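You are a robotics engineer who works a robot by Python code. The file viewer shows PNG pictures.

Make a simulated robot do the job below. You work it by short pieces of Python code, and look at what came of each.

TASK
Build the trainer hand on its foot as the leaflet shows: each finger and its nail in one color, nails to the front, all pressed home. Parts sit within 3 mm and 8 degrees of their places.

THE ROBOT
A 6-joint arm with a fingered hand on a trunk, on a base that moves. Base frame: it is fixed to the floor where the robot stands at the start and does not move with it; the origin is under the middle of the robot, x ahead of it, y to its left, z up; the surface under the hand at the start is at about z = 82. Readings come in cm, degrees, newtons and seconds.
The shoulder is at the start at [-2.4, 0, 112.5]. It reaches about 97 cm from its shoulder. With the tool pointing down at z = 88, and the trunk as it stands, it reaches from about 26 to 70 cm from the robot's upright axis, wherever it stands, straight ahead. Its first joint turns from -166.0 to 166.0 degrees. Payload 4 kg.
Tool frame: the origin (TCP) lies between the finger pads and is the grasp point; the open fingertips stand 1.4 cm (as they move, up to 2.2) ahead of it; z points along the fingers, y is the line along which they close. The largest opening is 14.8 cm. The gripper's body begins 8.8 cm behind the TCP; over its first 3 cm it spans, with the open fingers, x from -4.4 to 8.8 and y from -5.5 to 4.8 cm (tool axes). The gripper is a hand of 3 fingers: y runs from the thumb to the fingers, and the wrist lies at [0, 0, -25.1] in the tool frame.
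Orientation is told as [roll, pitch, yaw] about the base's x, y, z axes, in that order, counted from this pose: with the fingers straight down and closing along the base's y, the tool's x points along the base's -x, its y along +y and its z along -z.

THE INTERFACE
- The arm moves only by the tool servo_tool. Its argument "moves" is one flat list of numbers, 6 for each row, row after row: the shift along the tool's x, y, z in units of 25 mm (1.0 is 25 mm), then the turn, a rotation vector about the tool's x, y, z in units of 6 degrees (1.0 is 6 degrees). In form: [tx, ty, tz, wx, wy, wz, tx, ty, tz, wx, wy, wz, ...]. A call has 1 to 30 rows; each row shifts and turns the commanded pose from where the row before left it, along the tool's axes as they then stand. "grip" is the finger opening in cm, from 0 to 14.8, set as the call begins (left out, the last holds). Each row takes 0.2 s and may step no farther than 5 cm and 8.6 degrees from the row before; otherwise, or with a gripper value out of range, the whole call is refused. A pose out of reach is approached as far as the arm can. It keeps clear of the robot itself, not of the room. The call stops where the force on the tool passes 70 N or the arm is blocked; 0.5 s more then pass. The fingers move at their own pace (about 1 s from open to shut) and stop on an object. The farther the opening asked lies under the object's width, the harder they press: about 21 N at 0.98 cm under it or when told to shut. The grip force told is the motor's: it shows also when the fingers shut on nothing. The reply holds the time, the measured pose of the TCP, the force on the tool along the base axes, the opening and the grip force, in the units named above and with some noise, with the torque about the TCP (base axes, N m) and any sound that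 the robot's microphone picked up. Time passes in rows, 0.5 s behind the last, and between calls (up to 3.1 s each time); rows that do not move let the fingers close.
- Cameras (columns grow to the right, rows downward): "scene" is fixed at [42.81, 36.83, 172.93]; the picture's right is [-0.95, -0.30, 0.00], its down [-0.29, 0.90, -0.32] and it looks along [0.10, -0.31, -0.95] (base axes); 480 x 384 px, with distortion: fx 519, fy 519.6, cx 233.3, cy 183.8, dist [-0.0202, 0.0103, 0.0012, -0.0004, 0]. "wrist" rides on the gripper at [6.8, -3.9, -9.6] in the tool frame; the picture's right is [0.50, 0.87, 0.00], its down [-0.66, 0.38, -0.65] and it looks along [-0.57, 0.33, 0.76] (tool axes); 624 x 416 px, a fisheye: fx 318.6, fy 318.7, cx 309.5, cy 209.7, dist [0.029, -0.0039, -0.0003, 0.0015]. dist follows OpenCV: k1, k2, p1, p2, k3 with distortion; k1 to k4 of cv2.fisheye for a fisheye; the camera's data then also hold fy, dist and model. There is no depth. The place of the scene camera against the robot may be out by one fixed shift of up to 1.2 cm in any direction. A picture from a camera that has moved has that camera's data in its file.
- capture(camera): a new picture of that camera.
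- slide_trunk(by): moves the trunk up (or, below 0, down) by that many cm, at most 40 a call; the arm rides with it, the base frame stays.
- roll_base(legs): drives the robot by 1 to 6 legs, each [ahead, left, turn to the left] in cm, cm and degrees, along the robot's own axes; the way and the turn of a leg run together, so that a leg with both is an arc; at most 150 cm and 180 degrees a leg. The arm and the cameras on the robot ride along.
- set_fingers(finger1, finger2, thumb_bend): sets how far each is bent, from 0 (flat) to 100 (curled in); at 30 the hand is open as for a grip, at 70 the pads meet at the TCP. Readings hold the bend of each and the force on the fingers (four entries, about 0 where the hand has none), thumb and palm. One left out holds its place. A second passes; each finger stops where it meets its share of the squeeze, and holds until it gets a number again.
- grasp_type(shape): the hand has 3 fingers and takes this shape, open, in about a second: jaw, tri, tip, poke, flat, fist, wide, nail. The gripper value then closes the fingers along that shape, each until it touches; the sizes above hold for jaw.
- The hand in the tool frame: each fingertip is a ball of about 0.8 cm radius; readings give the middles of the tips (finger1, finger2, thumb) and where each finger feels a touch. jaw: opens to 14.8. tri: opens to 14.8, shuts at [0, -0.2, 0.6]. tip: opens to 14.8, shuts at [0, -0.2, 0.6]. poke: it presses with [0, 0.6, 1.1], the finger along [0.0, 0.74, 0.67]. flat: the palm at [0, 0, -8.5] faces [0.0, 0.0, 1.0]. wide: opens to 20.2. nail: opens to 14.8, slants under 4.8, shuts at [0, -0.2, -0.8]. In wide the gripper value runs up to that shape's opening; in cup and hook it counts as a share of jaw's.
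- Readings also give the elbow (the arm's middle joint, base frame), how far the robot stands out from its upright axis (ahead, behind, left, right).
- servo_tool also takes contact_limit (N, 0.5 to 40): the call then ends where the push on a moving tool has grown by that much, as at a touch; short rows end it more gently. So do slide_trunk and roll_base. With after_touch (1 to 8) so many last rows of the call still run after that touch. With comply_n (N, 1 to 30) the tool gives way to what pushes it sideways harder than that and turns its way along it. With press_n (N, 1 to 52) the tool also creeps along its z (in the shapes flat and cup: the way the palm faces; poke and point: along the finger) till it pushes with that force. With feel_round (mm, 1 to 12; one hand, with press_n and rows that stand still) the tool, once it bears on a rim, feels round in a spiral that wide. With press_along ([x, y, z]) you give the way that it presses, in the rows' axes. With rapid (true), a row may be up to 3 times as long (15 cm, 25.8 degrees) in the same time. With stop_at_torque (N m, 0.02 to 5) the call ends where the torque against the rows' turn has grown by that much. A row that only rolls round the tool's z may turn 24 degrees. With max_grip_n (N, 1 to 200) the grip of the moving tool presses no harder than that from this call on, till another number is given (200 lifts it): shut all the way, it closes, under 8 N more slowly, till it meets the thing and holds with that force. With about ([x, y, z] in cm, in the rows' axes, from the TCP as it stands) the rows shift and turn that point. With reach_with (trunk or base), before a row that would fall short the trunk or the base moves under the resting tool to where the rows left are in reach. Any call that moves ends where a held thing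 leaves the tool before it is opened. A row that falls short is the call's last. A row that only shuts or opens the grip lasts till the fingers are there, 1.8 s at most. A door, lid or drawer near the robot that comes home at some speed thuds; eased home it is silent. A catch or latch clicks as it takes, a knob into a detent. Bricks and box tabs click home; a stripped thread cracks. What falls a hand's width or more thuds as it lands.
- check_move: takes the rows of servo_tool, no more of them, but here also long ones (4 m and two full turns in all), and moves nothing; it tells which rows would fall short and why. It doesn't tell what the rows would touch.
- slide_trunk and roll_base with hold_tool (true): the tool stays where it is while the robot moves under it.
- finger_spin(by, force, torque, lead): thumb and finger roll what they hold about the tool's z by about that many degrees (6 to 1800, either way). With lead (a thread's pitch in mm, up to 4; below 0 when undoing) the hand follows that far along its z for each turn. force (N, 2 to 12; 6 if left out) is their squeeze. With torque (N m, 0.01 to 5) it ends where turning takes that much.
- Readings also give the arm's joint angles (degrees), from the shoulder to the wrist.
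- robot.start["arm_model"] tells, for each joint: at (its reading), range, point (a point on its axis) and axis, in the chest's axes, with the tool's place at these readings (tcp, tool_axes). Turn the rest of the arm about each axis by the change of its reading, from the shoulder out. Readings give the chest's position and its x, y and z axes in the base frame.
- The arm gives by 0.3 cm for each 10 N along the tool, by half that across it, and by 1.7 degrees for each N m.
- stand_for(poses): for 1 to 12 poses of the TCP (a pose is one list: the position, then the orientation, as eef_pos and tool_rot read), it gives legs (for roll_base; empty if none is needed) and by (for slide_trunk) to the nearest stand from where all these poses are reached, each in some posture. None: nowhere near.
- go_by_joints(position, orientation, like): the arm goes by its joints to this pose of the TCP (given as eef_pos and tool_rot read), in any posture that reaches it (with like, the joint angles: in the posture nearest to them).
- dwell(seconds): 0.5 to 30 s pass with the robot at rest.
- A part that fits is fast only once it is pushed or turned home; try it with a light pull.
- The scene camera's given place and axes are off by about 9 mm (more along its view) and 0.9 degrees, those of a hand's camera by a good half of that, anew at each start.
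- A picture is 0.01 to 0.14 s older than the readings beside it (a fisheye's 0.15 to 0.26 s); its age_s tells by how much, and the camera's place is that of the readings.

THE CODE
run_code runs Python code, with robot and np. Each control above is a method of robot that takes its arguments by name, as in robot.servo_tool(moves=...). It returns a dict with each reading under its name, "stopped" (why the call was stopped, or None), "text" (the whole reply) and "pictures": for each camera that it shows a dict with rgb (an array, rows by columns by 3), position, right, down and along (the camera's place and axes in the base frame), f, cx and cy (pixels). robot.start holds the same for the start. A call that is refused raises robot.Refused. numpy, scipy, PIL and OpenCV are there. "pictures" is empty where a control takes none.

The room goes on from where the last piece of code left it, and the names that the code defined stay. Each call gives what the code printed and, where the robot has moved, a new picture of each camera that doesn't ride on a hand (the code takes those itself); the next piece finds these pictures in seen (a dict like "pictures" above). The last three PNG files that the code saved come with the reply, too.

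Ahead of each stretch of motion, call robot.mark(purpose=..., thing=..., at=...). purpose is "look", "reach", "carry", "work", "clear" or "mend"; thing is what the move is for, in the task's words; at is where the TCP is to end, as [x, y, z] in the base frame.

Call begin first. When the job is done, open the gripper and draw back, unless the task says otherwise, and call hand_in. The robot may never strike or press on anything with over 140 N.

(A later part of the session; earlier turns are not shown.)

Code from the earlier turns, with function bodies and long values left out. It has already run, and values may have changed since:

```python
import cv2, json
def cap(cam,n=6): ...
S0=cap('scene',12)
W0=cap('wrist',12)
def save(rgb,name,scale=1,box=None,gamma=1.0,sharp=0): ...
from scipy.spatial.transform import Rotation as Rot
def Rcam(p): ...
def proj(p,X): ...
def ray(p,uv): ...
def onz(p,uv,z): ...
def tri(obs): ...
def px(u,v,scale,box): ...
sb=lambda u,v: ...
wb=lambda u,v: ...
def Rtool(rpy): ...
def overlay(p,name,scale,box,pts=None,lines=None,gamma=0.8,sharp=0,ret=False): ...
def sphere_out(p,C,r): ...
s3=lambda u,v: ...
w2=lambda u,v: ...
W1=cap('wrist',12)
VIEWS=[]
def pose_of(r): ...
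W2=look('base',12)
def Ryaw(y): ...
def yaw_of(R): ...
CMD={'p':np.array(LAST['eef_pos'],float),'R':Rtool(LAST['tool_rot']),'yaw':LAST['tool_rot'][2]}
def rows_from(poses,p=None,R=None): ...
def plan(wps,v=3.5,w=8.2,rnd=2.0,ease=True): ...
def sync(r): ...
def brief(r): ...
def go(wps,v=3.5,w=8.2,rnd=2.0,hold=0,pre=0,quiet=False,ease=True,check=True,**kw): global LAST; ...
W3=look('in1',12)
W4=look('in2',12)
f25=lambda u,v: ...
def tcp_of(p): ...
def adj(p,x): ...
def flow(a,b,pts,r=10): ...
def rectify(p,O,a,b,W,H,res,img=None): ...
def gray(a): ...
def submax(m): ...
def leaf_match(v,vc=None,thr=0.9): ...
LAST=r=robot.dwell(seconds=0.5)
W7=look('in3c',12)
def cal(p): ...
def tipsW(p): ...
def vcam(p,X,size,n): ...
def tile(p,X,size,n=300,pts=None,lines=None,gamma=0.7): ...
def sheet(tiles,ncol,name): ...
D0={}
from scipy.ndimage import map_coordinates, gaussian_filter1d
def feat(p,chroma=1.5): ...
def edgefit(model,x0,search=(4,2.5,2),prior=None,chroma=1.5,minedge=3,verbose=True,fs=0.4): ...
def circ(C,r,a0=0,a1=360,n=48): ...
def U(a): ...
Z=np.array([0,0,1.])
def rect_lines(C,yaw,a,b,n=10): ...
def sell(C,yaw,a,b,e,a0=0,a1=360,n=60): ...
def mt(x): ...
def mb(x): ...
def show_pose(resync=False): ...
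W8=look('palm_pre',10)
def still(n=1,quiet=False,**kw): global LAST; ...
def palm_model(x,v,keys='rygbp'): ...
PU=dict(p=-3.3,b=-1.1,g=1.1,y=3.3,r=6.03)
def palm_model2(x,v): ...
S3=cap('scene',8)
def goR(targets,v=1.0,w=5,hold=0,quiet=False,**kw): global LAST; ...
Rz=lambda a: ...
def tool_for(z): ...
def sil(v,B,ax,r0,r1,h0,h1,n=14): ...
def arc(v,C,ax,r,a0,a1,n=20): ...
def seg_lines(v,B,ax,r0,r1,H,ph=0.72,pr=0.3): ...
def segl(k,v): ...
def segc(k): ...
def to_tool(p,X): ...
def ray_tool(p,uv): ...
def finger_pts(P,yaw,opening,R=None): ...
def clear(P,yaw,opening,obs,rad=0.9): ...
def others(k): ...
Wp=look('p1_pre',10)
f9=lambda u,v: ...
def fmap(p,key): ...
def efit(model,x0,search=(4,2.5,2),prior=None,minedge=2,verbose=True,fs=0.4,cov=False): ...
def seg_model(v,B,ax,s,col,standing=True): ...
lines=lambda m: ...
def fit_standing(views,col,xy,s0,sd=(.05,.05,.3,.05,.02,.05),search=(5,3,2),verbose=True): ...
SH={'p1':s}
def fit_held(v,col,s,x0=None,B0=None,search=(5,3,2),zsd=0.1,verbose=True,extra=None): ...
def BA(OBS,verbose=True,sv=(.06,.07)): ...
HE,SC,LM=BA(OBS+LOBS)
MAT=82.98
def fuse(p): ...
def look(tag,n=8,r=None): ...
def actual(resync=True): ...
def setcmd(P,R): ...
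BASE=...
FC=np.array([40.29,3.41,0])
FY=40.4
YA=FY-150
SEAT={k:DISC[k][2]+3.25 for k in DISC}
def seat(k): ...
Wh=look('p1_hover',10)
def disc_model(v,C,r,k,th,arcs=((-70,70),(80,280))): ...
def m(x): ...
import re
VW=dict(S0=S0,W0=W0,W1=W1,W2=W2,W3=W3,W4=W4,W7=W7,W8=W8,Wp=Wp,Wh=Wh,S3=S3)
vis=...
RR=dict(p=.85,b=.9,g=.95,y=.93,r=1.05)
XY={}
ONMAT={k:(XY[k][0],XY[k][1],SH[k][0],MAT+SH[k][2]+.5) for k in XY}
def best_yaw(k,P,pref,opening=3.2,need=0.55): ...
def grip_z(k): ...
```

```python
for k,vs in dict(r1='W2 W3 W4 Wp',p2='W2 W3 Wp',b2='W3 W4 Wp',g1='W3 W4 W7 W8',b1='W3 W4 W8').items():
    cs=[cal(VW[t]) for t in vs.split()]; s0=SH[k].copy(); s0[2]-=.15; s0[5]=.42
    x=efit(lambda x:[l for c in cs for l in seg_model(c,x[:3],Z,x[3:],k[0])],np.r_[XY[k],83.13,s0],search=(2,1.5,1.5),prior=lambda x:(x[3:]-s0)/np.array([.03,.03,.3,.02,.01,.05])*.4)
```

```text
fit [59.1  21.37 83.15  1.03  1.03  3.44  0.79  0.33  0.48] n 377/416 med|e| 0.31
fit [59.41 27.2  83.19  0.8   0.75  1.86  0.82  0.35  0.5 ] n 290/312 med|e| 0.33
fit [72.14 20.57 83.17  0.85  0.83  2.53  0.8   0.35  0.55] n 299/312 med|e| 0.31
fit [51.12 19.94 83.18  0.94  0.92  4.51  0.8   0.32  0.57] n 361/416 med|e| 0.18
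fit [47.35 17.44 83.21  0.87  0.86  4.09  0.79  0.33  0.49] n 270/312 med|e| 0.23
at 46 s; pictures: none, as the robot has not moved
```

```python
MAT=83.17
for k in SH: SH[k][2]-=0.17; SH[k][5]=0.48
SH['p1'][2]=3.12
for k in RR: SEAT[k]={'p':96.0,'b':96.53,'g':96.93,'y':96.53,'r':91.7}[k]
TOPZ=dict(SEAT); PLACED={}
def placed(k):
    PLACED[k]=TOPZ[k[0]]; TOPZ[k[0]]+=SH[k][2]; ONMAT.pop(k,None)
placed('p1')
def obstacles(skip=()):
    o={k:v for k,v in ONMAT.items() if k not in skip}
    for k in 'rygbp':
        c=seat(k); 
        if 'F'+k in skip: continue
        o['F'+k]=(c[0],c[1],RR[k]-.03,c[2]); o['peg'+k]=(c[0],c[1],.35,c[2]+.82)
    for i,u in enumerate((-2.8,-1.4,0,1.4,2.8)): c=FC+U(FY)*u; o['palm%d'%i]=(c[0],c[1],1.5,95.95)
    return o
def path_clear(poses,opening,obs,held=None,sub=3):
    best=(9,None,None); p0,y0=CMD['p'],CMD['R']
    for q,Q in poses:
        for t in np.linspace(0,1,sub+1)[1:]:
            P=p0+(q-p0)*t; yw=yaw_of(y0@Rot.from_rotvec(Rot.from_matrix(y0.T@Q).as_rotvec()*t).as_matrix())[2]
            d,k=clear(P,yw,opening,obs)
            if held:
                for kk,(x,y,r,z1) in obs.items():
                    e=np.hypot(max(np.hypot(P[0]-x,P[1]-y)-r-held[1],0),max(P[2]-held[0]-z1,0))
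                    if e<d: d,k=round(float(e),2),'held-'+kk
            if d<best[0]: best=(d,k,P.round(1))
        p0,y0=q,Q
    return best
def sync(r,poses=None,p0=None):
    """after a stop: the command lies on the row's line, as far as the tool got"""
    m=re.search(r'row (\d+)',r['stopped'] or ''); P=np.array(r['eef_pos'],float)
    if poses is not None and m and "row's line" in r['stopped']:
        i=int(m.group(1))-1; pts=[p0]+[q for q,_ in poses]
        while i>0 and np.linalg.norm(pts[i+1]-pts[i])<1e-6: i-=1
        a,b=pts[i],pts[i+1]; d=(b-a)/max(np.linalg.norm(b-a),1e-9); Pm=actual(False)[0]
        setcmd(a+d*((Pm-a)@d),poses[i][1])
    else: setcmd(*actual(False))
def run(poses,quiet=False,check=False,**kw):
    global LAST
    while poses:
        ch,poses=poses[:30],poses[30:]; rows=rows_from(ch); p0=CMD['p'].copy()
        if check:
            t=robot.check_move(moves=rows)['text']
            if not t.startswith('every row'): raise RuntimeError(t)
        LAST=r=robot.servo_tool(moves=rows,**kw)
        for q,Q in ch: setcmd(q,Q)
        if r['stopped']: sync(r,ch,p0); break
    if not quiet: short(r)
    return r
def short(r):
    ex=[l for l in r['text'].split('\n') if l.startswith(('heard','mean force','touch')) or not re.match(r'(clock|eef_pos|tool_rot|contact_force|ft_torque|opening|grasp_force|bend|finger|joint|elbow|trunk travel|robot x|stands out|chest|shape|stops so far|stopped)',l)]
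    print('t',r['clock'],r['eef_pos'],r['tool_rot'],'F',r['contact_force'],'open',r['opening'],'ff',[r['finger forces'][i] for i in (0,1,4)],'STOP '+r['stopped'][:60] if r['stopped'] else '','|',' | '.join(ex))
def here(n=1): return [(CMD['p'].copy(),CMD['R'].copy())]*n
def line(targets):
    poses=[]; p,R=CMD['p'],CMD['R']
    for q,Q,vv in targets:
        rv=Rot.from_matrix(R.T@Q).as_rotvec(); n=int(max(1,np.ceil(np.linalg.norm(q-p)/vv-1e-6),np.ceil(np.degrees(np.linalg.norm(rv))/6)))
        poses+=[(p+(q-p)*k/n,R@Rot.from_rotvec(rv*k/n).as_matrix()) for k in range(1,n+1)]; p,R=q,Q
    return poses
def fly(wps,opening,obs,held=None,need=0.25,hold=2,v=4,rnd=2.5,**kw):
    poses,y=plan(wps,v,8.2,rnd); c=path_clear(poses,opening,obs,held); print('clearance',c,'rows',len(poses))
    if c[0]<need: raise RuntimeError('too close')
    return run(poses+[poses[-1]]*hold,check=True,**kw)
def blend(v,g=0.35):
    """pull my estimate of the commanded pose part of the way to the measured one"""
    P,R=tcp_of(v); e=P-CMD['p']; ev=Rot.from_matrix(CMD['R'].T@R).as_rotvec(); print('pose err',e,np.degrees(ev))
    setcmd(CMD['p']+g*e,CMD['R']@Rot.from_rotvec(g*ev).as_matrix())
NAME=dict(p='purple',b='blue',g='green',y='yellow',r='red'); KIND={'1':' lower finger piece','2':' middle finger piece','3':' fingertip piece','n':' nail'}
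nm=lambda k:NAME[k[0]]+KIND[k[1]]
def release(k,opening=3.0,up=3.2):
    top=CMD['p']+Z*up; robot.mark(purpose='clear',thing=nm(k),at=top.tolist())
    return run(here(2)+line([(CMD['p']+Z*0.7,CMD['R'],0.7),(top,CMD['R'],1.3)]),grip=opening,contact_limit=None) if False else run(here(2)+line([(CMD['p']+Z*0.7,CMD['R'],0.7),(top,CMD['R'],1.3)]),grip=opening)
def safe_z(): return max(TOPZ.values())+0.85+1.4+0.9
def fetch(k,G,yaw,opening=3.2):
    robot.mark(purpose='reach',thing=nm(k),at=G.tolist())
    p=CMD['p']; zs=max(safe_z(),p[2]); d=(G-p)*[1,1,0]; L=np.linalg.norm(d); d/=L; y0=CMD['yaw']
    s1=min(max(11-(p-FC)@U(FY),3),L*0.75) 
    a=np.r_[p[:2],zs]+d*s1*.15; b=np.r_[p[:2],zs]+d*s1; c=np.r_[G[:2],max(G[2]+5,91.5)]
    wps=[(a,y0),(b,y0+(yaw-y0)*s1/L),(c,yaw),(G,yaw)]
    r=fly(wps,opening,obstacles(skip=(k,)),grip=opening)
    v=look(k+'_pre',8); blend(v); return v
release('p1')
k='b1'; G=np.r_[XY[k],grip_z(k)]; yp=-80
Wp=fetch(k,G,yp)
xy,s=fit_standing([Wp],k[0],XY[k],SH[k],sd=(.03,.03,.1,.02,.01,.03),search=(4,2.5,2))
print('offset from tcp',xy-tcp_of(Wp)[0][:2],'from cmd',xy-CMD['p'][:2])
overlay(cal(Wp),'a.png',4,(160,40,460,330),tipsW(Wp),lines(seg_model(cal(Wp),np.r_[xy,MAT],Z,s,k[0])),sharp=1)
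```

```text
t 48.4 [37.52, 1.24, 101.95] [-0.2, 0.1, -109.5] F [-0.2, 0.3, 0.2] open 3.04 ff [0.0, 0.0, 0.0]  | 
clearance (0.9, 'g1', array([47.3, 17.4, 86.9])) rows 10
t 50.9 [47.59, 17.86, 86.82] [0.1, -0.1, -80.3] F [-0.3, -1.3, 0.2] open 3.17 ff [0.1, 0.0, 0.1]  | mean force: [0.38, -0.32, -0.18]
pose err [ 0.28  0.39 -0.06] [-0.06 -0.06  0.29]
fit [47.3  17.52  0.9   0.86  4.11  0.82  0.35  0.55] n 104/104 med|e| 0.14
offset from tcp [-0.3 -0.3] from cmd [-0.12 -0.04]
at 51 s; pictures: scene, a.png
```

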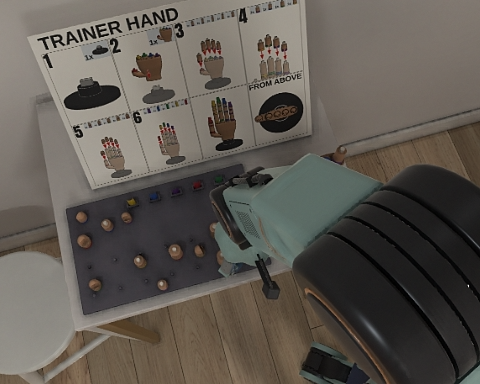

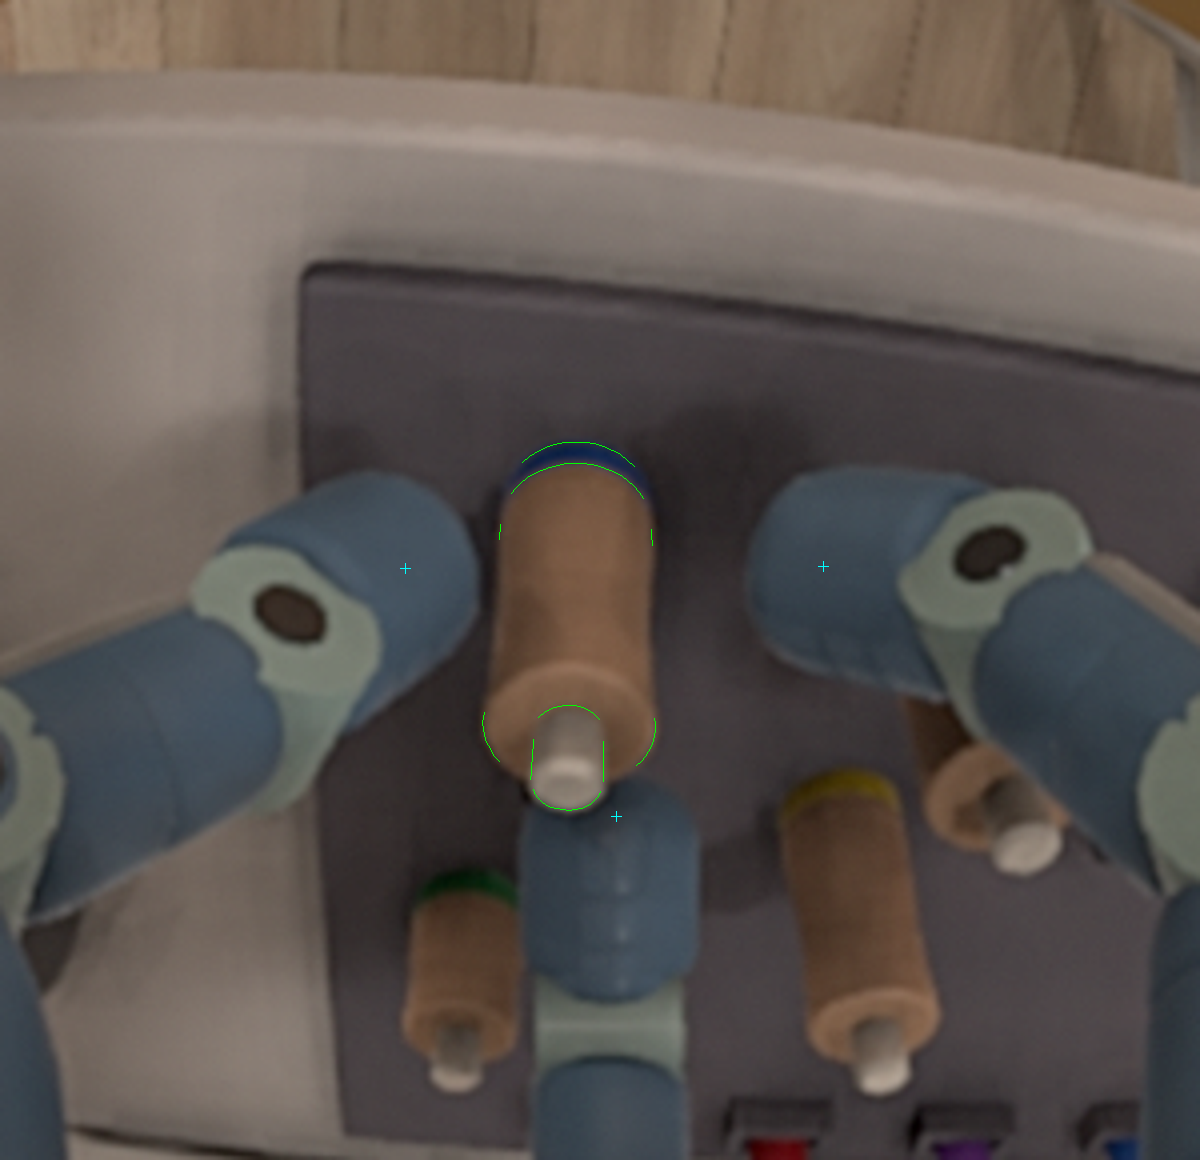

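```python
SH[k]=s; XY[k]=xy
LAST=r=robot.dwell(seconds=0.6); short(r); show_pose(); print(r['joint angles'],r['chest position'],r['chest axes'],r['robot x, y, heading'])
print(Wp['read']['joint angles'],Wp['read']['chest position'],Wp['read']['robot x, y, heading'])
v=look('b1_pre2',8); print(fit_standing([v],k[0],XY[k],SH[k],sd=(.003,.003,.01,.002,.001,.003))[0]-tcp_of(v)[0][:2])
```

```text
t 51.5 [47.6, 17.85, 86.84] [0.1, -0.1, -80.3] F [-0.1, -0.3, 0.3] open 3.17 ff [0.0, 0.0, 0.0]  | mean force: [-0.29, 0.25, -0.31]
tcp [47.61 17.81 86.85] [  0.07  -0.07 -80.3 ]
[29.9, 24.6, 0.0, 127.0, 10.1, 21.9, -53.0] [12.3, 39.69, 112.87] [[0.9886, -0.0717, -0.1322], [0.0723, 0.9974, 0.0], [0.1319, -0.0096, 0.9912]] [17.61, 39.21, -4.0]
[29.9, 24.7, 0.0, 127.0, 10.1, 21.9, -52.9] [12.29, 39.7, 112.87] [17.61, 39.21, -4.0]
fit [47.33 17.54  0.9   0.86  4.12  0.82  0.35  0.55] n 103/104 med|e| 0.19
[-0.28 -0.27]
at 52 s; pictures: scene
```

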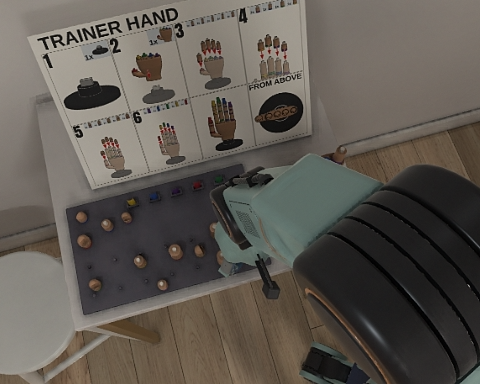

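```python
def grip_seg(k,delta=None,force=10):
    if delta is not None and np.linalg.norm(delta[:2])>0.15: run(line([(CMD['p']+np.r_[delta[:2],0],CMD['R'],1)]),quiet=True)
    run(here(1),grip=0,max_grip_n=force,quiet=True); run(here(2))
    v=look(k+'_grip',8); P,R=tcp_of(v)
    B,ax=fit_held(v,k[0],SH[k],B0=np.r_[P[:2],MAT],zsd=0.02); off=to_tool(v,B); print('in tool',off,R.T@ax,'tactile centre',tactile(v['read']))
    blend(v,0.5); return v,off
def tactile(r):
    m=re.search(r'touch: (\[.*\])',LAST['text']); T=np.array(json.loads(m.group(1)))[:,:2] if m else None
    if T is None or len(T)!=3: return None
    A=np.c_[2*T,np.ones(3)]; c=np.linalg.solve(A,(T**2).sum(1)); return np.r_[c[:2],np.sqrt(c[2]+c[0]**2+c[1]**2)]
def carry(k,off,yaw,target,gap=1.3,lift=3.0,rad=None,skip=()):
    Hv=target+Z*gap-Ryaw(yaw)@off; robot.mark(purpose='carry',thing=nm(k),at=(Hv-Z*gap).tolist())
    p=CMD['p']; y0=CMD['yaw']; zs=max(max(TOPZ.values())+0.85+off[2]+0.7,Hv[2]+1.5)
    d=(Hv-p)*[1,1,0]; L=np.linalg.norm(d); d/=L; s1=min(max(10.5-(Hv-FC)@U(FY),2.5),L*0.7)
    a=p+Z*lift; a2=np.r_[p[:2],max(MAT+5.4+off[2],a[2])]+d*0.5; b=np.r_[Hv[:2],zs]-d*s1; c=np.r_[Hv[:2],zs]
    wps=[(a,y0),(a2+Z*.5,y0),(b,yaw+(y0-yaw)*min(s1/L,.3)),(c,yaw),(Hv,yaw)]
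    fly(wps,LAST['opening']+.3,obstacles(skip=(k,)+tuple(skip)),held=(off[2],rad or SH[k][0]),need=0.05,v=3.6,rnd=2)
    return look(k+'_hover',8)
def hand_model(c,x,tgt):
    o=[]
    for k in 'rygbp':
        top=[j for j in PLACED if j[0]==k]
        if not top:
            C=FC+U(FY)*PU[k]+Z*(SEAT[k]+0.04)+x[:3]
            o+=disc_model(c,C,DR[k],k,0.17,((-70,70),) if k==tgt else ((-70,70),(85,140),(220,275)))
        else:
            for j in top:
                if j[1] in '12':
                    m=seg_model(c,FC+U(FY)*PU[k]+Z*PLACED[j]+x[:3],Z,SH[j],k,False)
                    o+=m[:1]+([] if j!=top[-1] or k==tgt else m[3:])
    return o
DR=dict(p=.83,b=.88,g=.93,y=.92,r=1.03)
def unocc(m,v):
    """drop curve points that lie on the robot's blue or green fingers"""
    a=cv2.GaussianBlur(v['rgb'].astype(np.float32),(0,0),1); R_,G_,B_=a[...,0],a[...,1],a[...,2]
    f=(((B_>R_*1.12)&(G_>R_*1.05)&(G_>B_*0.72))|((G_>R_*0.98)&(G_<R_*1.25)&(B_>R_*0.8)&(B_<R_*1.1)&(R_>70))).astype(np.uint8)
    f=cv2.dilate(cv2.morphologyEx(f,cv2.MORPH_OPEN,np.ones((7,7),np.uint8)),np.ones((5,5),np.uint8))
    out=[]
    for it in m:
        uv=np.round(proj(it[0],it[1])).astype(int); ok=(uv[:,0]>2)&(uv[:,0]<621)&(uv[:,1]>2)&(uv[:,1]<413); w=np.zeros(len(uv)); w[ok]=1-f[uv[ok,1],uv[ok,0]]
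        out.append(w*(it[4] if len(it)>4 else 1))
    return out
def measure(k,v,off,box=(230,40,480,280)):
    c=cal(v); P,R=tcp_of(v)
    B,ax=fit_held(v,k[0],SH[k],B0=P+R@off,zsd=0.03); print('in tool',to_tool(v,B),R.T@ax,'tactile',tactile(v['read']))
    ws=unocc(hand_model(c,np.zeros(3),k[0]),v); m=lambda x:[it[:4]+(w,) for it,w in zip(hand_model(c,x,k[0]),ws)]
    x=efit(m,[0,0,0],search=(3,2,1.5),prior=lambda x:x/np.array([.15,.15,.06])*0.8)
    T=seat(k[0])+x; print('B',B,'seat',T,'move',T-B,'pose err',P-CMD['p'])
    overlay(c,'a.png',5,box,None,lines(seg_model(c,B,ax,SH[k],k[0],False))+[it[1][it[4]>0] for it in m(x) if (it[4]>0).sum()>1],sharp=1)
    return T-B
Wg,off=grip_seg(k,np.array([-0.2,-0.18]))
Wh=carry(k,off,YA,seat('b'))
mv=measure(k,Wh,off)
```

```text
t 54.1 [47.38, 17.56, 86.85] [0.1, -0.1, -80.3] F [-0.3, 0.6, 0.3] open 1.36 ff [8.8, 8.9, 8.3]  | mean force: [0.13, 0.09, -0.01] | touch: [[0.56, 0.41, 0.6], [-0.8, 0.38, 0.52], [0.03, -0.79, 0.62]]
fit [47.48 17.32 86.29  1.67 -1.85] n 87/90 med|e| 0.19
in tool [-0.15  0.03  3.76] [-0.04  0.02 -1.  ] tactile centre [-0.11 -0.01  0.79]
pose err [0.11 0.19 0.06] [-0.08 -0.15  0.18]
clearance (0.48, 'held-pegb', array([ 39.5,   2.9, 101.6])) rows 11
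t 56.8 [39.36, 2.6, 101.69] [-0.1, -0.1, -109.5] F [-0.2, -0.4, -0.4] open 1.36 ff [8.5, 9.1, 8.1]  | mean force: [-0.02, -0.13, -0.3] | touch: [[0.68, 0.4, 0.7], [-0.74, 0.49, 0.54], [0.04, -0.77, 0.53]]
fit [ 39.39   2.29 100.97   0.82  -2.02] n 89/90 med|e| 0.17
in tool [-0.19  0.04  3.77] [-0.03  0.02 -1.  ] tactile [-0.06  0.04  0.82]
fit [ 0.04  0.06 -0.01] n 128/200 med|e| 0.34
B [39.35  2.4  97.86] seat [39.49  2.75 96.52] move [ 0.14  0.35 -1.34] pose err [-0.1  -0.25  0.04]
at 57 s; pictures: scene, a.png
```

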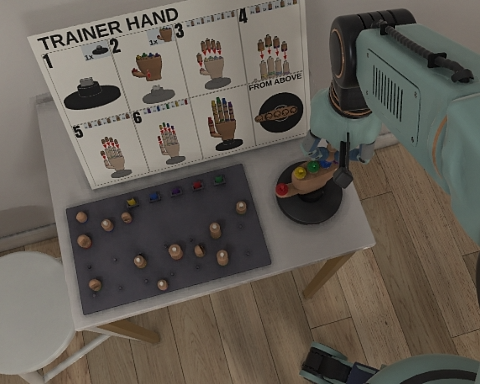

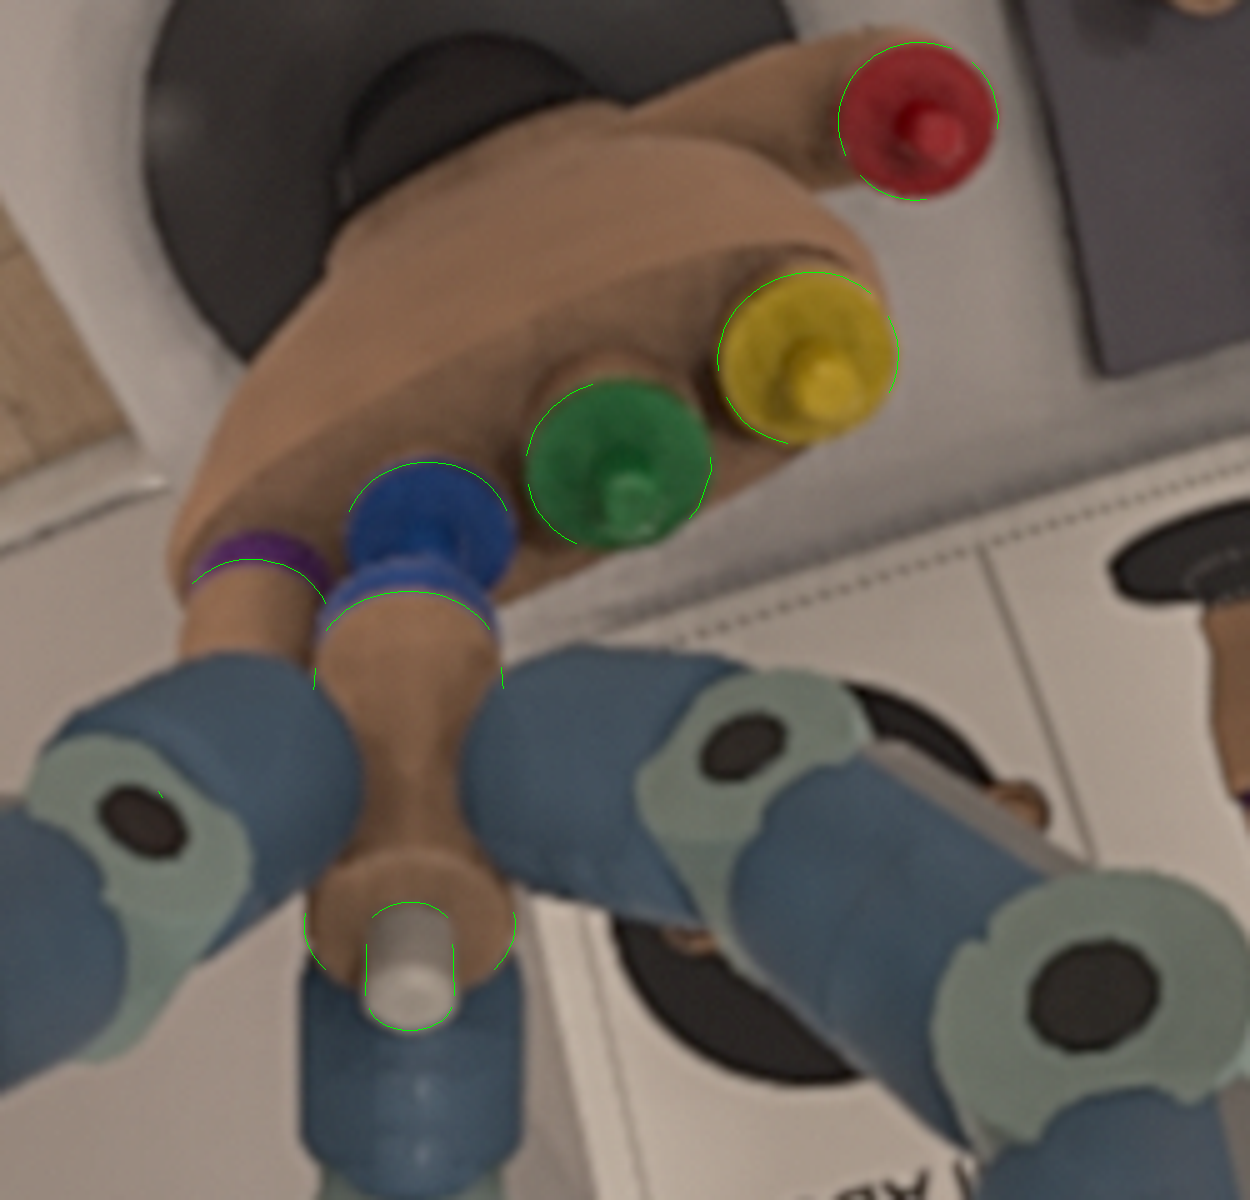

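```python
def tips_centre(r):
    T=np.array(r['fingertips'])[:,:2]; A=np.c_[2*T,np.ones(3)]; c=np.linalg.solve(A,(T**2).sum(1)); return c[:2]
def fit_held(v,col,s,off,tac=None,zsd=0.1,tsd=0.06,search=(5,3,2),verbose=True):
    """off: expected bottom in the tool frame. x: axis point at finger level (tool xy), bottom's tool z, tilts"""
    c=cal(v); P,R=tcp_of(v)
    def unpack(x):
        ax=np.array([np.tan(np.radians(x[3])),np.tan(np.radians(x[4])),-1]); ax/=np.linalg.norm(ax)
        return P+R@(np.r_[x[:2],0.6]-ax*(x[2]-0.6)),R@ax
    t0=off[:2] if tac is None else tac[:2]; x0=np.r_[t0,off[2],0,0]
    x=efit(lambda x:seg_model(c,*unpack(x),s,col,False),x0,search=search,prior=lambda x:np.r_[(x[:2]-t0)/(0.3 if tac is None else tsd),(x[2]-x0[2])/zsd,x[3:]/4]*1.0,verbose=verbose)
    return unpack(x)
print(tips_centre(Wh['read']),tips_centre(Wg['read']),Wh['read']['fingertips'])
for zsd,tac in ((1,None),(0.15,np.array([-0.08,0.01])),(0.03,np.array([-0.08,0.01]))):
    for v in (Wg,Wh):
        B,ax=fit_held(v,'b',SH['b1'],np.array([0,0,3.72]),tac,zsd); print('   ',to_tool(v,B))
for v in (VIEWS[-4],VIEWS[-3]):
    print(v['tag']); B,ax=fit_held(v,'b',SH['b1'],to_tool(v,np.r_[XY['b1'],MAT]),None,1); print('   ',to_tool(v,B),to_tool(v,np.r_[XY['b1'],MAT]))
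```

```text
[-0.13 -0.05] [-0.13 -0.05] [[1.1, 0.59, 0.64], [-1.3, 0.69, 0.45], [0.04, -1.43, 0.46]]
fit [-0.18  0.05  3.64 -1.4   0.86] n 87/90 med|e| 0.18
    [-0.11  0.    3.64]
fit [-0.29  0.12  3.78 -1.77  1.36] n 89/90 med|e| 0.17
    [-0.19  0.04  3.77]
fit [-0.13  0.02  3.58 -0.96  0.56] n 88/90 med|e| 0.20
    [-0.08 -0.01  3.58]
fit [-0.14  0.03  3.6  -0.5   0.58] n 87/90 med|e| 0.27
    [-0.12  0.    3.6 ]
fit [-0.21  0.07  3.69 -1.68  1.03] n 88/90 med|e| 0.19
    [-0.12  0.01  3.68]
fit [-0.22  0.07  3.69 -1.13  0.96] n 89/90 med|e| 0.19
    [-0.16  0.02  3.69]
b1_pre
fit [-0.25 -0.34  3.67 -0.13 -0.04] n 90/90 med|e| 0.16
    [-0.25 -0.34  3.67] [-0.24 -0.35  3.66]
b1_pre2
fit [-0.25 -0.31  3.71 -0.27  0.28] n 89/90 med|e| 0.16
    [-0.24 -0.33  3.71] [-0.23 -0.36  3.68]
at 57 s; pictures: none, as the robot has not moved
```

```python
def insert(k,v,mv,g=0.8,limit=14,over=0.55,R=None):
    P,Rm=tcp_of(v); err=P-CMD['p']; R=Ryaw(CMD['yaw']) if R is None else R
    home=CMD['p']+mv+(1-g)*err; zhome=P[2]+mv[2]
    robot.mark(purpose='work',thing=nm(k),at=(P+mv).tolist())
    r=run(line([(home+Z*min(1.05,-mv[2]-0.1),R,0.5),(home-Z*over,R,0.28)]),contact_limit=limit)
    z=actual(False)[0][2]; print('z over expected home %.2f'%(z-zhome)); return r,z-zhome
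def pull(F=2.5,limit=None):
    fz=LAST['contact_force'][2]; d=max(fz+F,0.5)/21
    r=run(line([(CMD['p']+Z*d,CMD['R'],0.25)])*1+[(CMD['p']+Z*d,CMD['R'])]*2,contact_limit=max(fz,0)+F+1.5); return r
r,dz=insert(k,Wh,np.array([0.15,0.26,-1.51]))
if 'snap' in r['text']: pull()
```

```text
t 59.3 [39.52, 2.75, 100.07] [0.0, -0.2, -109.5] F [-1.4, -0.4, 3.1] open 1.37 ff [8.6, 9.5, 9.8] STOP stopped in row 8: the force on the tool changed by as much a | touch: [[0.76, 0.41, 0.64], [-0.82, 0.37, 0.54], [0.05, -0.76, 0.6]] | heard: snap
z over expected home -0.07
t 60.3 [39.49, 2.84, 100.08] [0.0, -0.2, -109.4] F [-0.3, -1.2, -0.7] open 1.28 ff [5.8, 6.7, 5.5]  | mean force: [-0.16, -0.51, -0.86] | touch: [[0.61, 0.36, 0.61], [-0.93, 0.48, 0.55], [-0.04, -0.83, 0.61]]
at 60 s; pictures: scene
```

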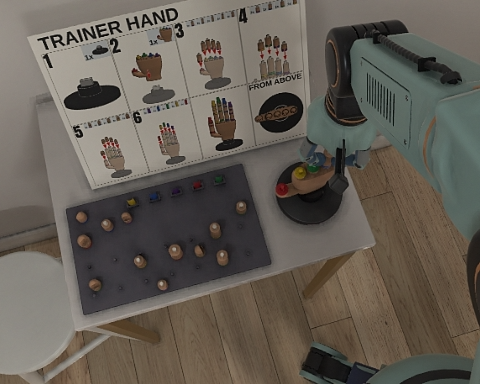

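```python
def pull(F=2.5):
    fz=LAST['contact_force'][2]; d=max(fz+F,0.5)/21+0.1
    return run(line([(CMD['p']+Z*d,CMD['R'],0.25)])+[(CMD['p']+Z*d,CMD['R'])]*2,contact_limit=max(fz,0)+F+1.5)
def plan(wps,v=4,w=8.2,rnd=2.5,ease=True):
    P=[np.r_[CMD['p'],CMD['yaw']]]+[np.r_[np.array(a,float),b] for a,b in wps]; dense=[P[0]]
    for i in range(1,len(P)):
        a=dense[-1]
        if i<len(P)-1 and rnd>0:
            d0=np.linalg.norm((P[i]-P[i-1])[:3]); d1=np.linalg.norm((P[i+1]-P[i])[:3]); f0=min(rnd/max(d0,1e-6),.45); f1=min(rnd/max(d1,1e-6),.45)
            A=P[i]+(P[i-1]-P[i])*f0; B=P[i]+(P[i+1]-P[i])*f1
            dense+=[a+(A-a)*t for t in np.linspace(0,1,40)[1:]]+[(1-t)**2*A+2*t*(1-t)*P[i]+t*t*B for t in np.linspace(0,1,20)[1:]]
        else: dense+=[a+(P[i]-a)*t for t in np.linspace(0,1,40)[1:]]
    D=np.array(dense); dd=np.diff(D,axis=0); ds=np.linalg.norm(dd[:,:3],axis=1); sl=np.cumsum(ds)-ds/2; rem=ds.sum()-sl
    lat=np.linalg.norm(dd[:,:2],axis=1); latrem=lat.sum()-np.cumsum(lat)+lat/2
    vv=np.minimum.reduce([np.full(len(ds),float(v)),0.9+0.55*sl,0.7+0.45*rem])
    cost=np.maximum.reduce([ds/vv,lat/(0.8+0.5*latrem),np.abs(dd[:,3])/w])+1e-9; s=np.r_[0,np.cumsum(cost)]
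    n=int(np.ceil(s[-1])); ss=np.arange(1,n+1)/n*s[-1]
    Q=np.stack([np.interp(ss,s,D[:,k]) for k in range(4)],1)
    return [(q[:3],Ryaw(q[3])) for q in Q],Q[-1,3]
def grip_seg(k,delta=None,force=10):
    if delta is not None and np.linalg.norm(delta[:2])>0.17: run(line([(CMD['p']+np.r_[delta[:2],0],CMD['R'],1)]),quiet=True)
    run(here(1),grip=0,max_grip_n=force)
    v=look(k+'_grip',8); P,R=tcp_of(v); tc=tactile(v['read']); 
    if tc is None or not 0.6<tc[2]<1.25: raise RuntimeError('no even grip')
    tc=(tc[:2]+tips_centre(v['read']))/2
    B,ax=fit_held(v,k[0],SH[k],np.array([0,0,P[2]-MAT-0.03]),tc,0.08); off=to_tool(v,B); print('in tool',off,R.T@ax,'tactile centre',tc)
    blend(v,0.5); return v,off
def measure(k,v,off,box=(230,40,480,280),R_=None):
    c=cal(v); P,R=tcp_of(v); tc=(tactile(v['read'])[:2]+tips_centre(v['read']))/2
    B,ax=fit_held(v,k[0],SH[k],off,tc,0.07); print('in tool',to_tool(v,B),R.T@ax,'tactile',tc)
    ws=unocc(hand_model(c,np.zeros(3),k[0]),v); m=lambda x:[it[:4]+(w,) for it,w in zip(hand_model(c,x,k[0]),ws)]
    x=efit(m,[0,0,0],search=(3,2,1.5),prior=lambda x:x/np.array([.15,.15,.06])*0.8)
    T=seat(k[0])+x; print('B',B,'seat',T,'move',T-B,'pose err',P-CMD['p'])
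    overlay(c,'b.png',4,box,None,lines(seg_model(c,B,ax,SH[k],k[0],False))+[it[1][it[4]>0] for it in m(x) if (it[4]>0).sum()>1],sharp=1)
    return T-B
def reach_seg(k,pref,opening=3.2):
    G=np.r_[XY[k],grip_z(k)]; yp,cl=best_yaw(k,G,pref,opening,0.7); print('yaw',yp,cl)
    v=fetch(k,G,yp,opening)
    xy,s=fit_standing([v],k[0],XY[k],SH[k],sd=(.03,.03,.1,.02,.01,.03),search=(5,2.5,2))
    d=xy-tcp_of(v)[0][:2]; print('offset from tcp',d,'from map',xy-XY[k]); XY[k]=xy; SH[k]=s
    overlay(cal(v),'a.png',3,(160,40,460,330),tipsW(v),lines(seg_model(cal(v),np.r_[xy,MAT],Z,s,k[0])),sharp=1)
    return v,d*0.9
placed('b1'); release('b1')
k='g1'; Wp,d=reach_seg(k,YA)
```

```text
t 62.4 [39.52, 2.86, 103.46] [0.0, -0.2, -109.4] F [0.3, 0.5, -0.1] open 2.9 ff [0.0, 0.0, 0.0]  | 
yaw -114.6 (0.89, 'y1')
clearance (0.89, 'y1', array([51.1, 19.9, 87.3])) rows 12
t 65.2 [51.06, 19.85, 87.02] [0.0, 0.0, -114.6] F [0.3, -0.8, 0.9] open 3.03 ff [0.0, 0.0, 0.0]  | mean force: [-0.29, 0.01, -0.01]
pose err [-0.   -0.13 -0.22] [ 0.   -0.    0.01]
fit [51.14 20.02  0.96  0.89  4.53  0.79  0.34  0.53] n 104/104 med|e| 0.17
offset from tcp [0.03 0.21] from map [0.03 0.08]
at 65 s; pictures: scene, a.png
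```

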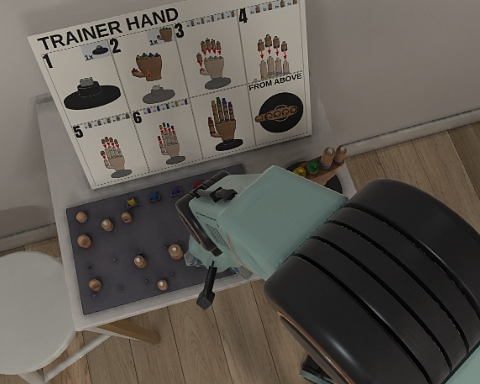

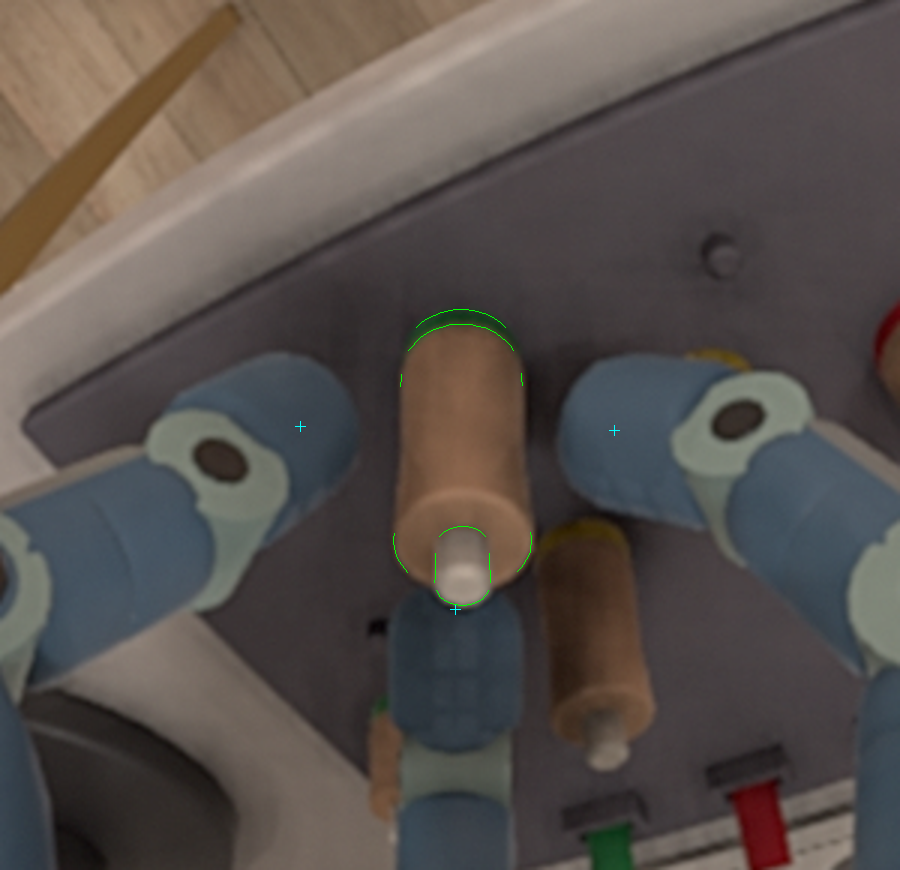

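```python
Wg,off=grip_seg(k,None if np.linalg.norm(d)<0.25 else d)
Wh=carry(k,off,YA,seat(k[0]))
mv=measure(k,Wh,off)
print('finger clearance at home',clear(tcp_of(Wh)[0]+mv,YA,1.9,obstacles(skip=(k,)),0.8))
```

```text
t 66.3 [51.07, 19.82, 87.05] [0.0, 0.0, -114.6] F [0.9, 0.0, -0.5] open 1.25 ff [2.6, 2.2, 2.5]  | mean force: [0.19, 0.09, 0.56] | touch: [[0.86, 0.28, 0.69], [-0.68, 0.29, 0.6], [0.05, -0.87, 0.57]]
fit [ 0.12  0.02  3.88 -0.06  0.42] n 88/90 med|e| 0.20
in tool [ 0.13 -0.01  3.88] [-0.    0.01 -1.  ] tactile centre [ 0.1  -0.04]
pose err [ 0.01 -0.11 -0.12] [-0.02 -0.    0.01]
clearance (0.26, 'held-Fb', array([ 41.1,   4. , 104.2])) rows 14
t 69.7 [41.18, 3.68, 102.09] [-0.1, 0.0, -109.5] F [-0.1, -0.7, -0.1] open 0.95 ff [9.8, 9.4, 2.5]  | mean force: [0.31, 0.49, -0.36] | touch: [[0.9, 0.69, 0.69], [-0.97, 0.49, 0.57], [-0.02, -0.57, 0.61]]
fit [ 0.03  0.34  3.91 -1.84  2.82] n 65/90 med|e| 1.26
in tool [0.14 0.18 3.9 ] [-0.03  0.05 -1.  ] tactile [-0.    0.32]
fit [-0.07 -0.02  0.09] n 135/244 med|e| 0.34
B [41.4   3.73 98.26] seat [41.06  4.1  97.02] move [-0.34  0.37 -1.24] pose err [ 0.11 -0.34  0.05]
finger clearance at home (0.09, 'Fb')
at 70 s; pictures: scene, b.png
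```

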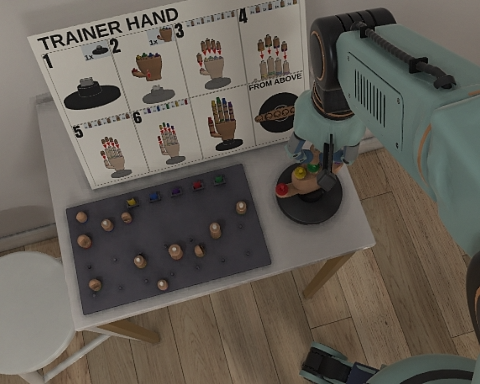

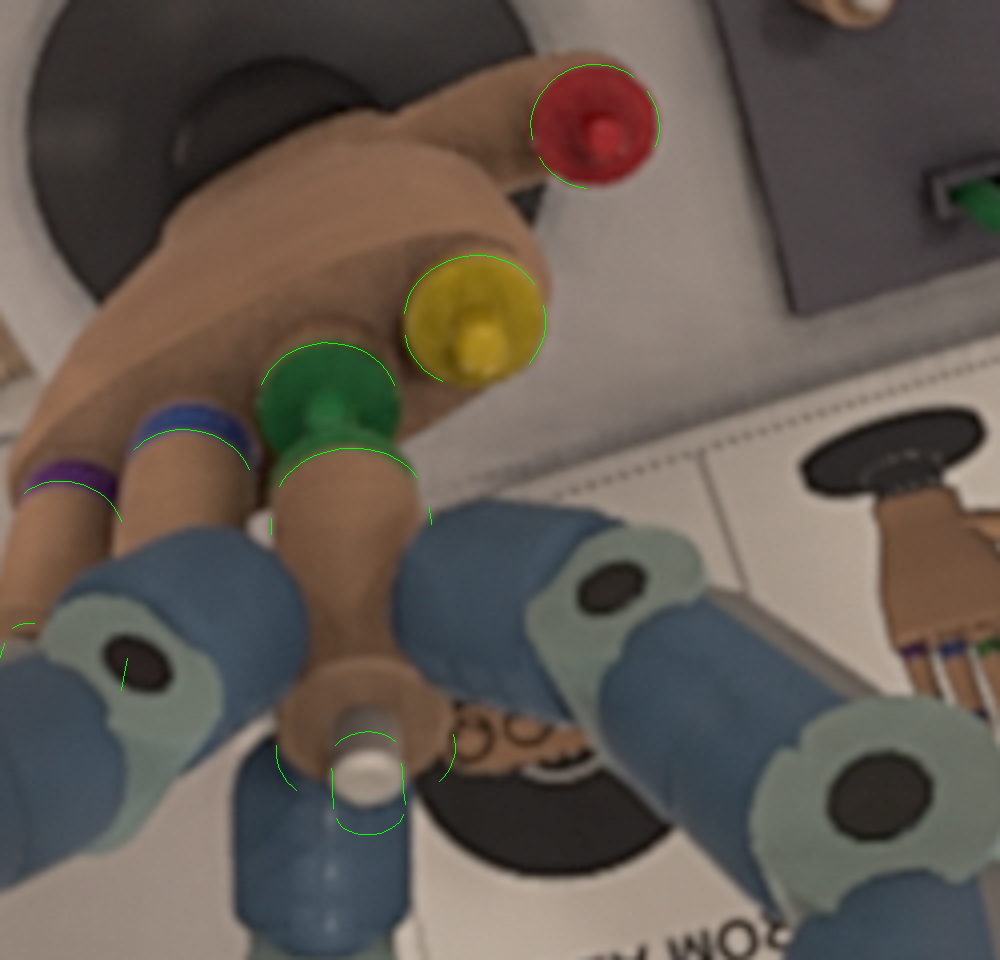

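```python
def score(m):
    tot=0
    for it in m:
        v,Pn,ref,key=it[:4]; uv=proj(v,Pn); t=np.gradient(uv,axis=0); t/=np.linalg.norm(t,axis=1,keepdims=True)+1e-9; n=np.stack([t[:,1],-t[:,0]],1)
        if ((uv-proj(v,ref))*n).sum()<0: n=-n
        if key is None:
            F=feat(v,2.0); g=np.linalg.norm(np.stack([map_coordinates(F[...,c],(uv-n).T[::-1],order=1,mode='nearest')-map_coordinates(F[...,c],(uv+n).T[::-1],order=1,mode='nearest') for c in range(3)],1),axis=1)/1.5
        else:
            F=fmap(v,key); g=map_coordinates(F,(uv-n).T[::-1],order=1,mode='nearest')-map_coordinates(F,(uv+n).T[::-1],order=1,mode='nearest')
        tot+=(np.tanh(g/15)*(it[4] if len(it)>4 else 1)).sum()
    return tot
def fit_held(v,col,s,off,tac=None,zsd=0.1,tsd=0.06,search=(5,3,2),verbose=True,multi=True):
    c=cal(v); P,R=tcp_of(v)
    def unpack(x):
        ax=np.array([np.tan(np.radians(x[3])),np.tan(np.radians(x[4])),-1]); ax/=np.linalg.norm(ax)
        return P+R@(np.r_[x[:2],0.6]-ax*(x[2]-0.6)),R@ax
    t0=off[:2] if tac is None else tac[:2]; x0=np.r_[t0,off[2],0,0]; M=lambda x:seg_model(c,*unpack(x),s,col,False); best=None
    for dz in ((0,.25,-.25,.5) if multi else (0,)):
        x=efit(M,x0+[0,0,dz,0,0],search=search,prior=lambda x:np.r_[(x[:2]-t0)/(0.3 if tac is None else tsd),(x[2]-x0[2]-dz)/zsd,x[3:]/4]*1.0,verbose=False)
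        sc=score(M(x))-abs(dz)*4
        if best is None or sc>best[0]: best=(sc,x)
    if verbose: print('held',best[1],'score %.0f'%best[0])
    return unpack(best[1])
print(Wh['read']['fingertips'],Wh['read']['bend'],tactile(0),tips_centre(Wh['read']))
for tac,zsd in ((None,1),(np.array([0,.32]),.3)):
    B,ax=fit_held(Wh,'g',SH['g1'],np.array([0,.3,3.9]),tac,zsd); print(to_tool(Wh,B))
c=cal(Wh)
overlay(c,'a.png',8,(260,120,380,270),tipsW(Wh),lines(seg_model(c,B,ax,SH[k],k[0],False)),sharp=1)
```

```text
[[1.37, 0.76, 0.68], [-1.36, 0.72, 0.64], [0.0, -1.2, 0.62]] [65.0, 66.0, 68.0] [-0.01  0.39  0.96] [0.01 0.25]
held [-0.08  0.4   4.34  1.46  1.53] score 67
[-0.18  0.3   4.34]
held [0.   0.34 4.23 2.19 1.17] score 67
[-0.14  0.27  4.23]
at 70 s; pictures: a.png
```

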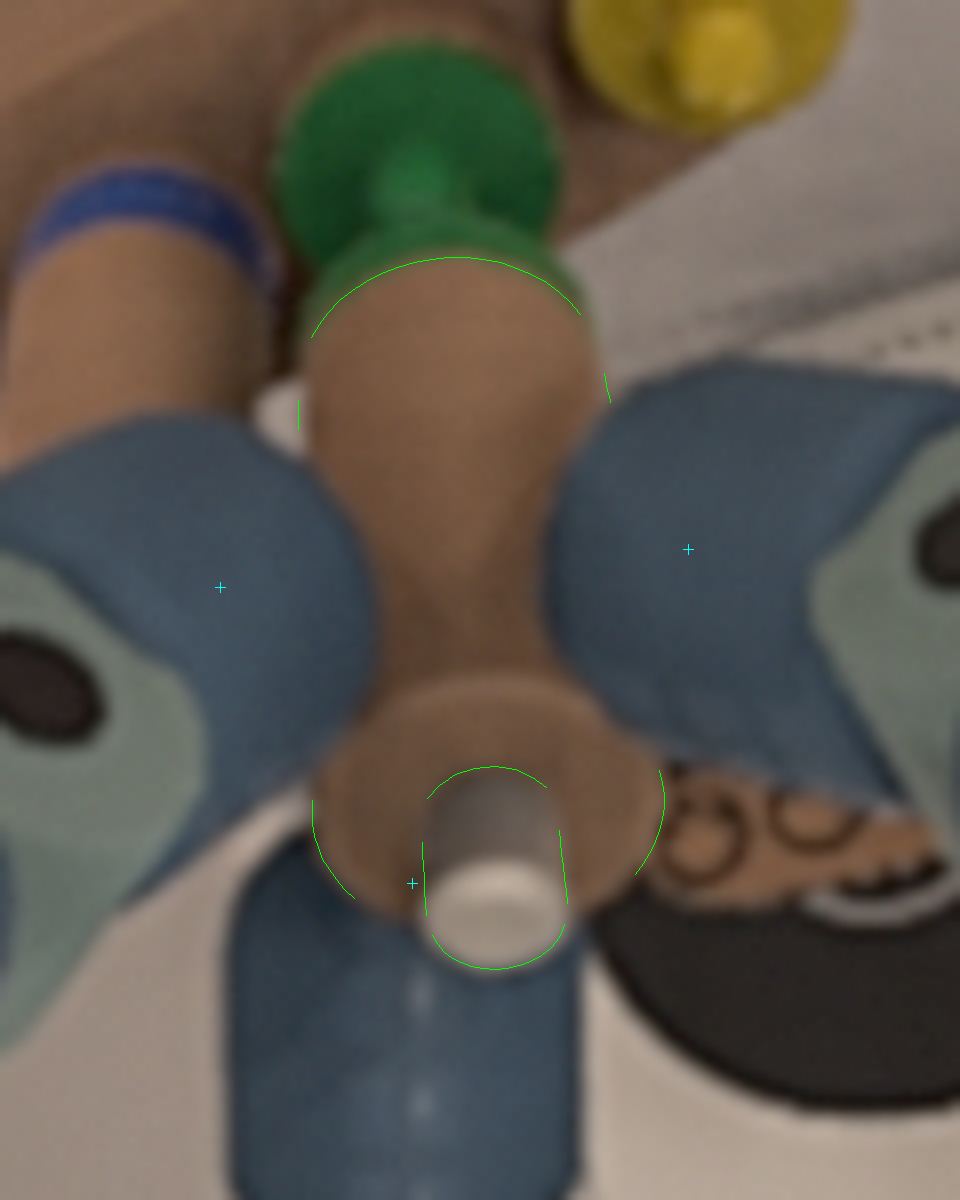

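```python
def insert(k,v,off,T,yaw,g=0.85,limit=14,over=0.55,R=None,pegh=0.82):
    """off: bottom in the tool frame; T: seat in this picture's frame"""
    P,Rm=tcp_of(v); err=P-CMD['p']; R=Ryaw(yaw) if R is None else R
    goal=T-R@off; home=goal-g*err; gap=P[2]-goal[2]
    robot.mark(purpose='work',thing=nm(k),at=goal.tolist())
    r=run(line([(home+Z*min(gap,pegh+0.35),R,0.45),(home-Z*over,R,0.28)]),contact_limit=limit)
    z=actual(False)[0][2]; print('z over expected home %.2f'%(z-goal[2])); return r
r=insert(k,Wh,np.array([-0.14,0.27,4.25]),np.array([41.09,4.11,96.97]),YA+7)
if 'snap' in r['text']: pull()
Wq=look('g1_in',6); overlay(cal(Wq),'a.png',4,(230,40,480,280),sharp=1)
```

```text
t 71.7 [40.73, 4.56, 101.69] [0.1, 0.1, -102.8] F [-0.2, -0.9, 1.8] open 1.1 ff [12.3, 13.5, 4.0] STOP stopped in row 7: the force on the tool changed by as much a | touch: [[0.91, 0.57, 0.53], [-0.88, 0.5, 0.6], [-0.01, -0.57, 0.64]]
z over expected home 0.46
at 72 s; pictures: scene, a.png
```

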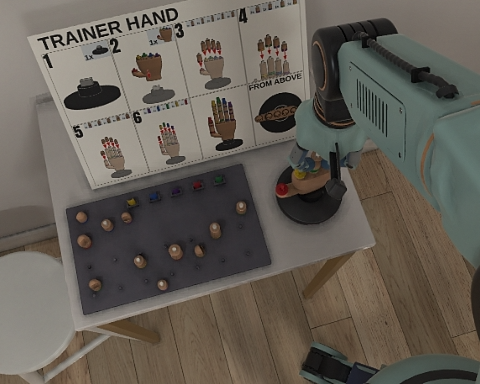

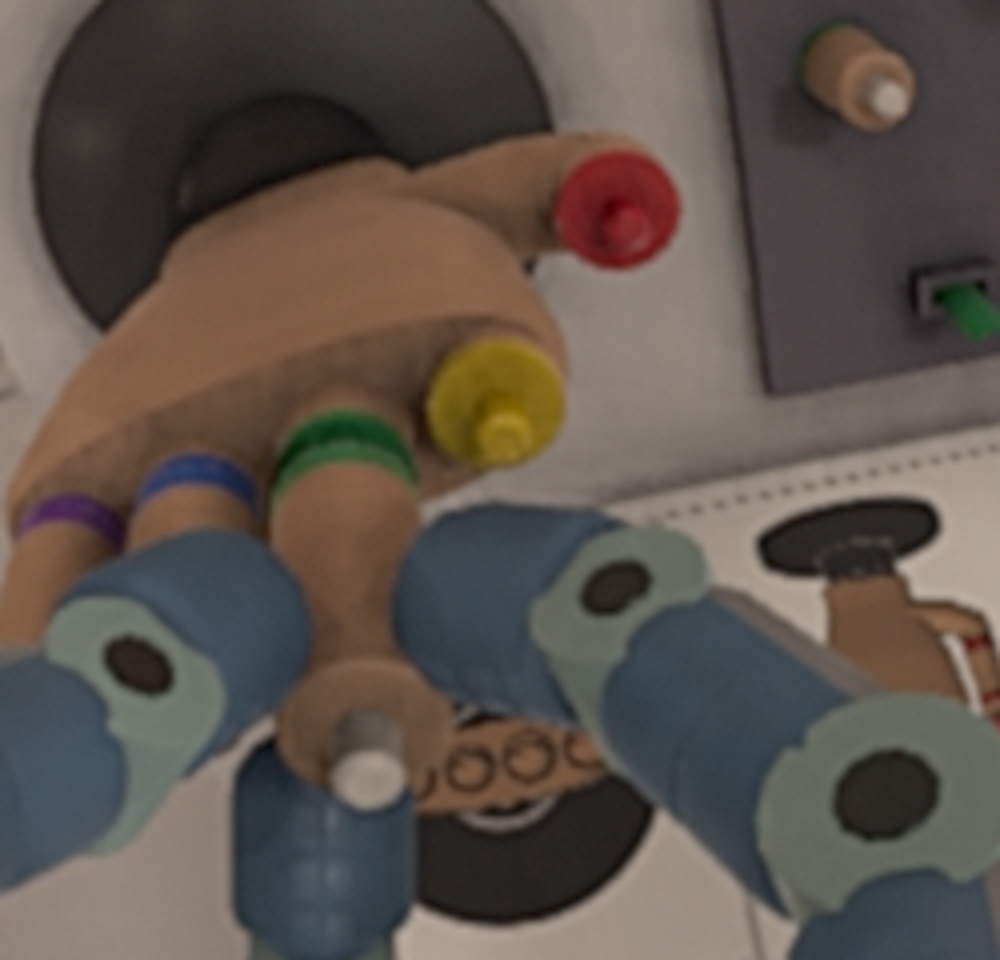

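```python
print(tcp_of(Wq)[0],CMD['p'],Wq['read']['fingertips'])
mv=measure(k,Wq,np.array([-0.14,0.27,4.25]))
S5=cap('scene',8); cs=cal(S5)
overlay(cs,'a.png',10,(265,120,355,235),None,[circ(seat(j),DR[j]) for j in 'ry']+[circ(BASE[:3],BASE[3])],gamma=0.6)
```

```text
[ 40.72   4.57 101.68] [ 40.77   4.59 101.68] [[1.37, 0.76, 0.68], [-1.42, 0.64, 0.52], [-0.05, -1.16, 0.64]]
held [-0.05  0.37  4.19  4.22  0.12] score 66
in tool [-0.31  0.36  4.18] [ 0.07  0.   -1.  ] tactile [0.01 0.32]
fit [-0.16  0.18  0.03] n 130/244 med|e| 0.43
B [41.   4.2 97.5] seat [40.96  4.31 96.96] move [-0.04  0.11 -0.55] pose err [-0.05 -0.02  0.  ]
at 72 s; pictures: b.png, a.png
```

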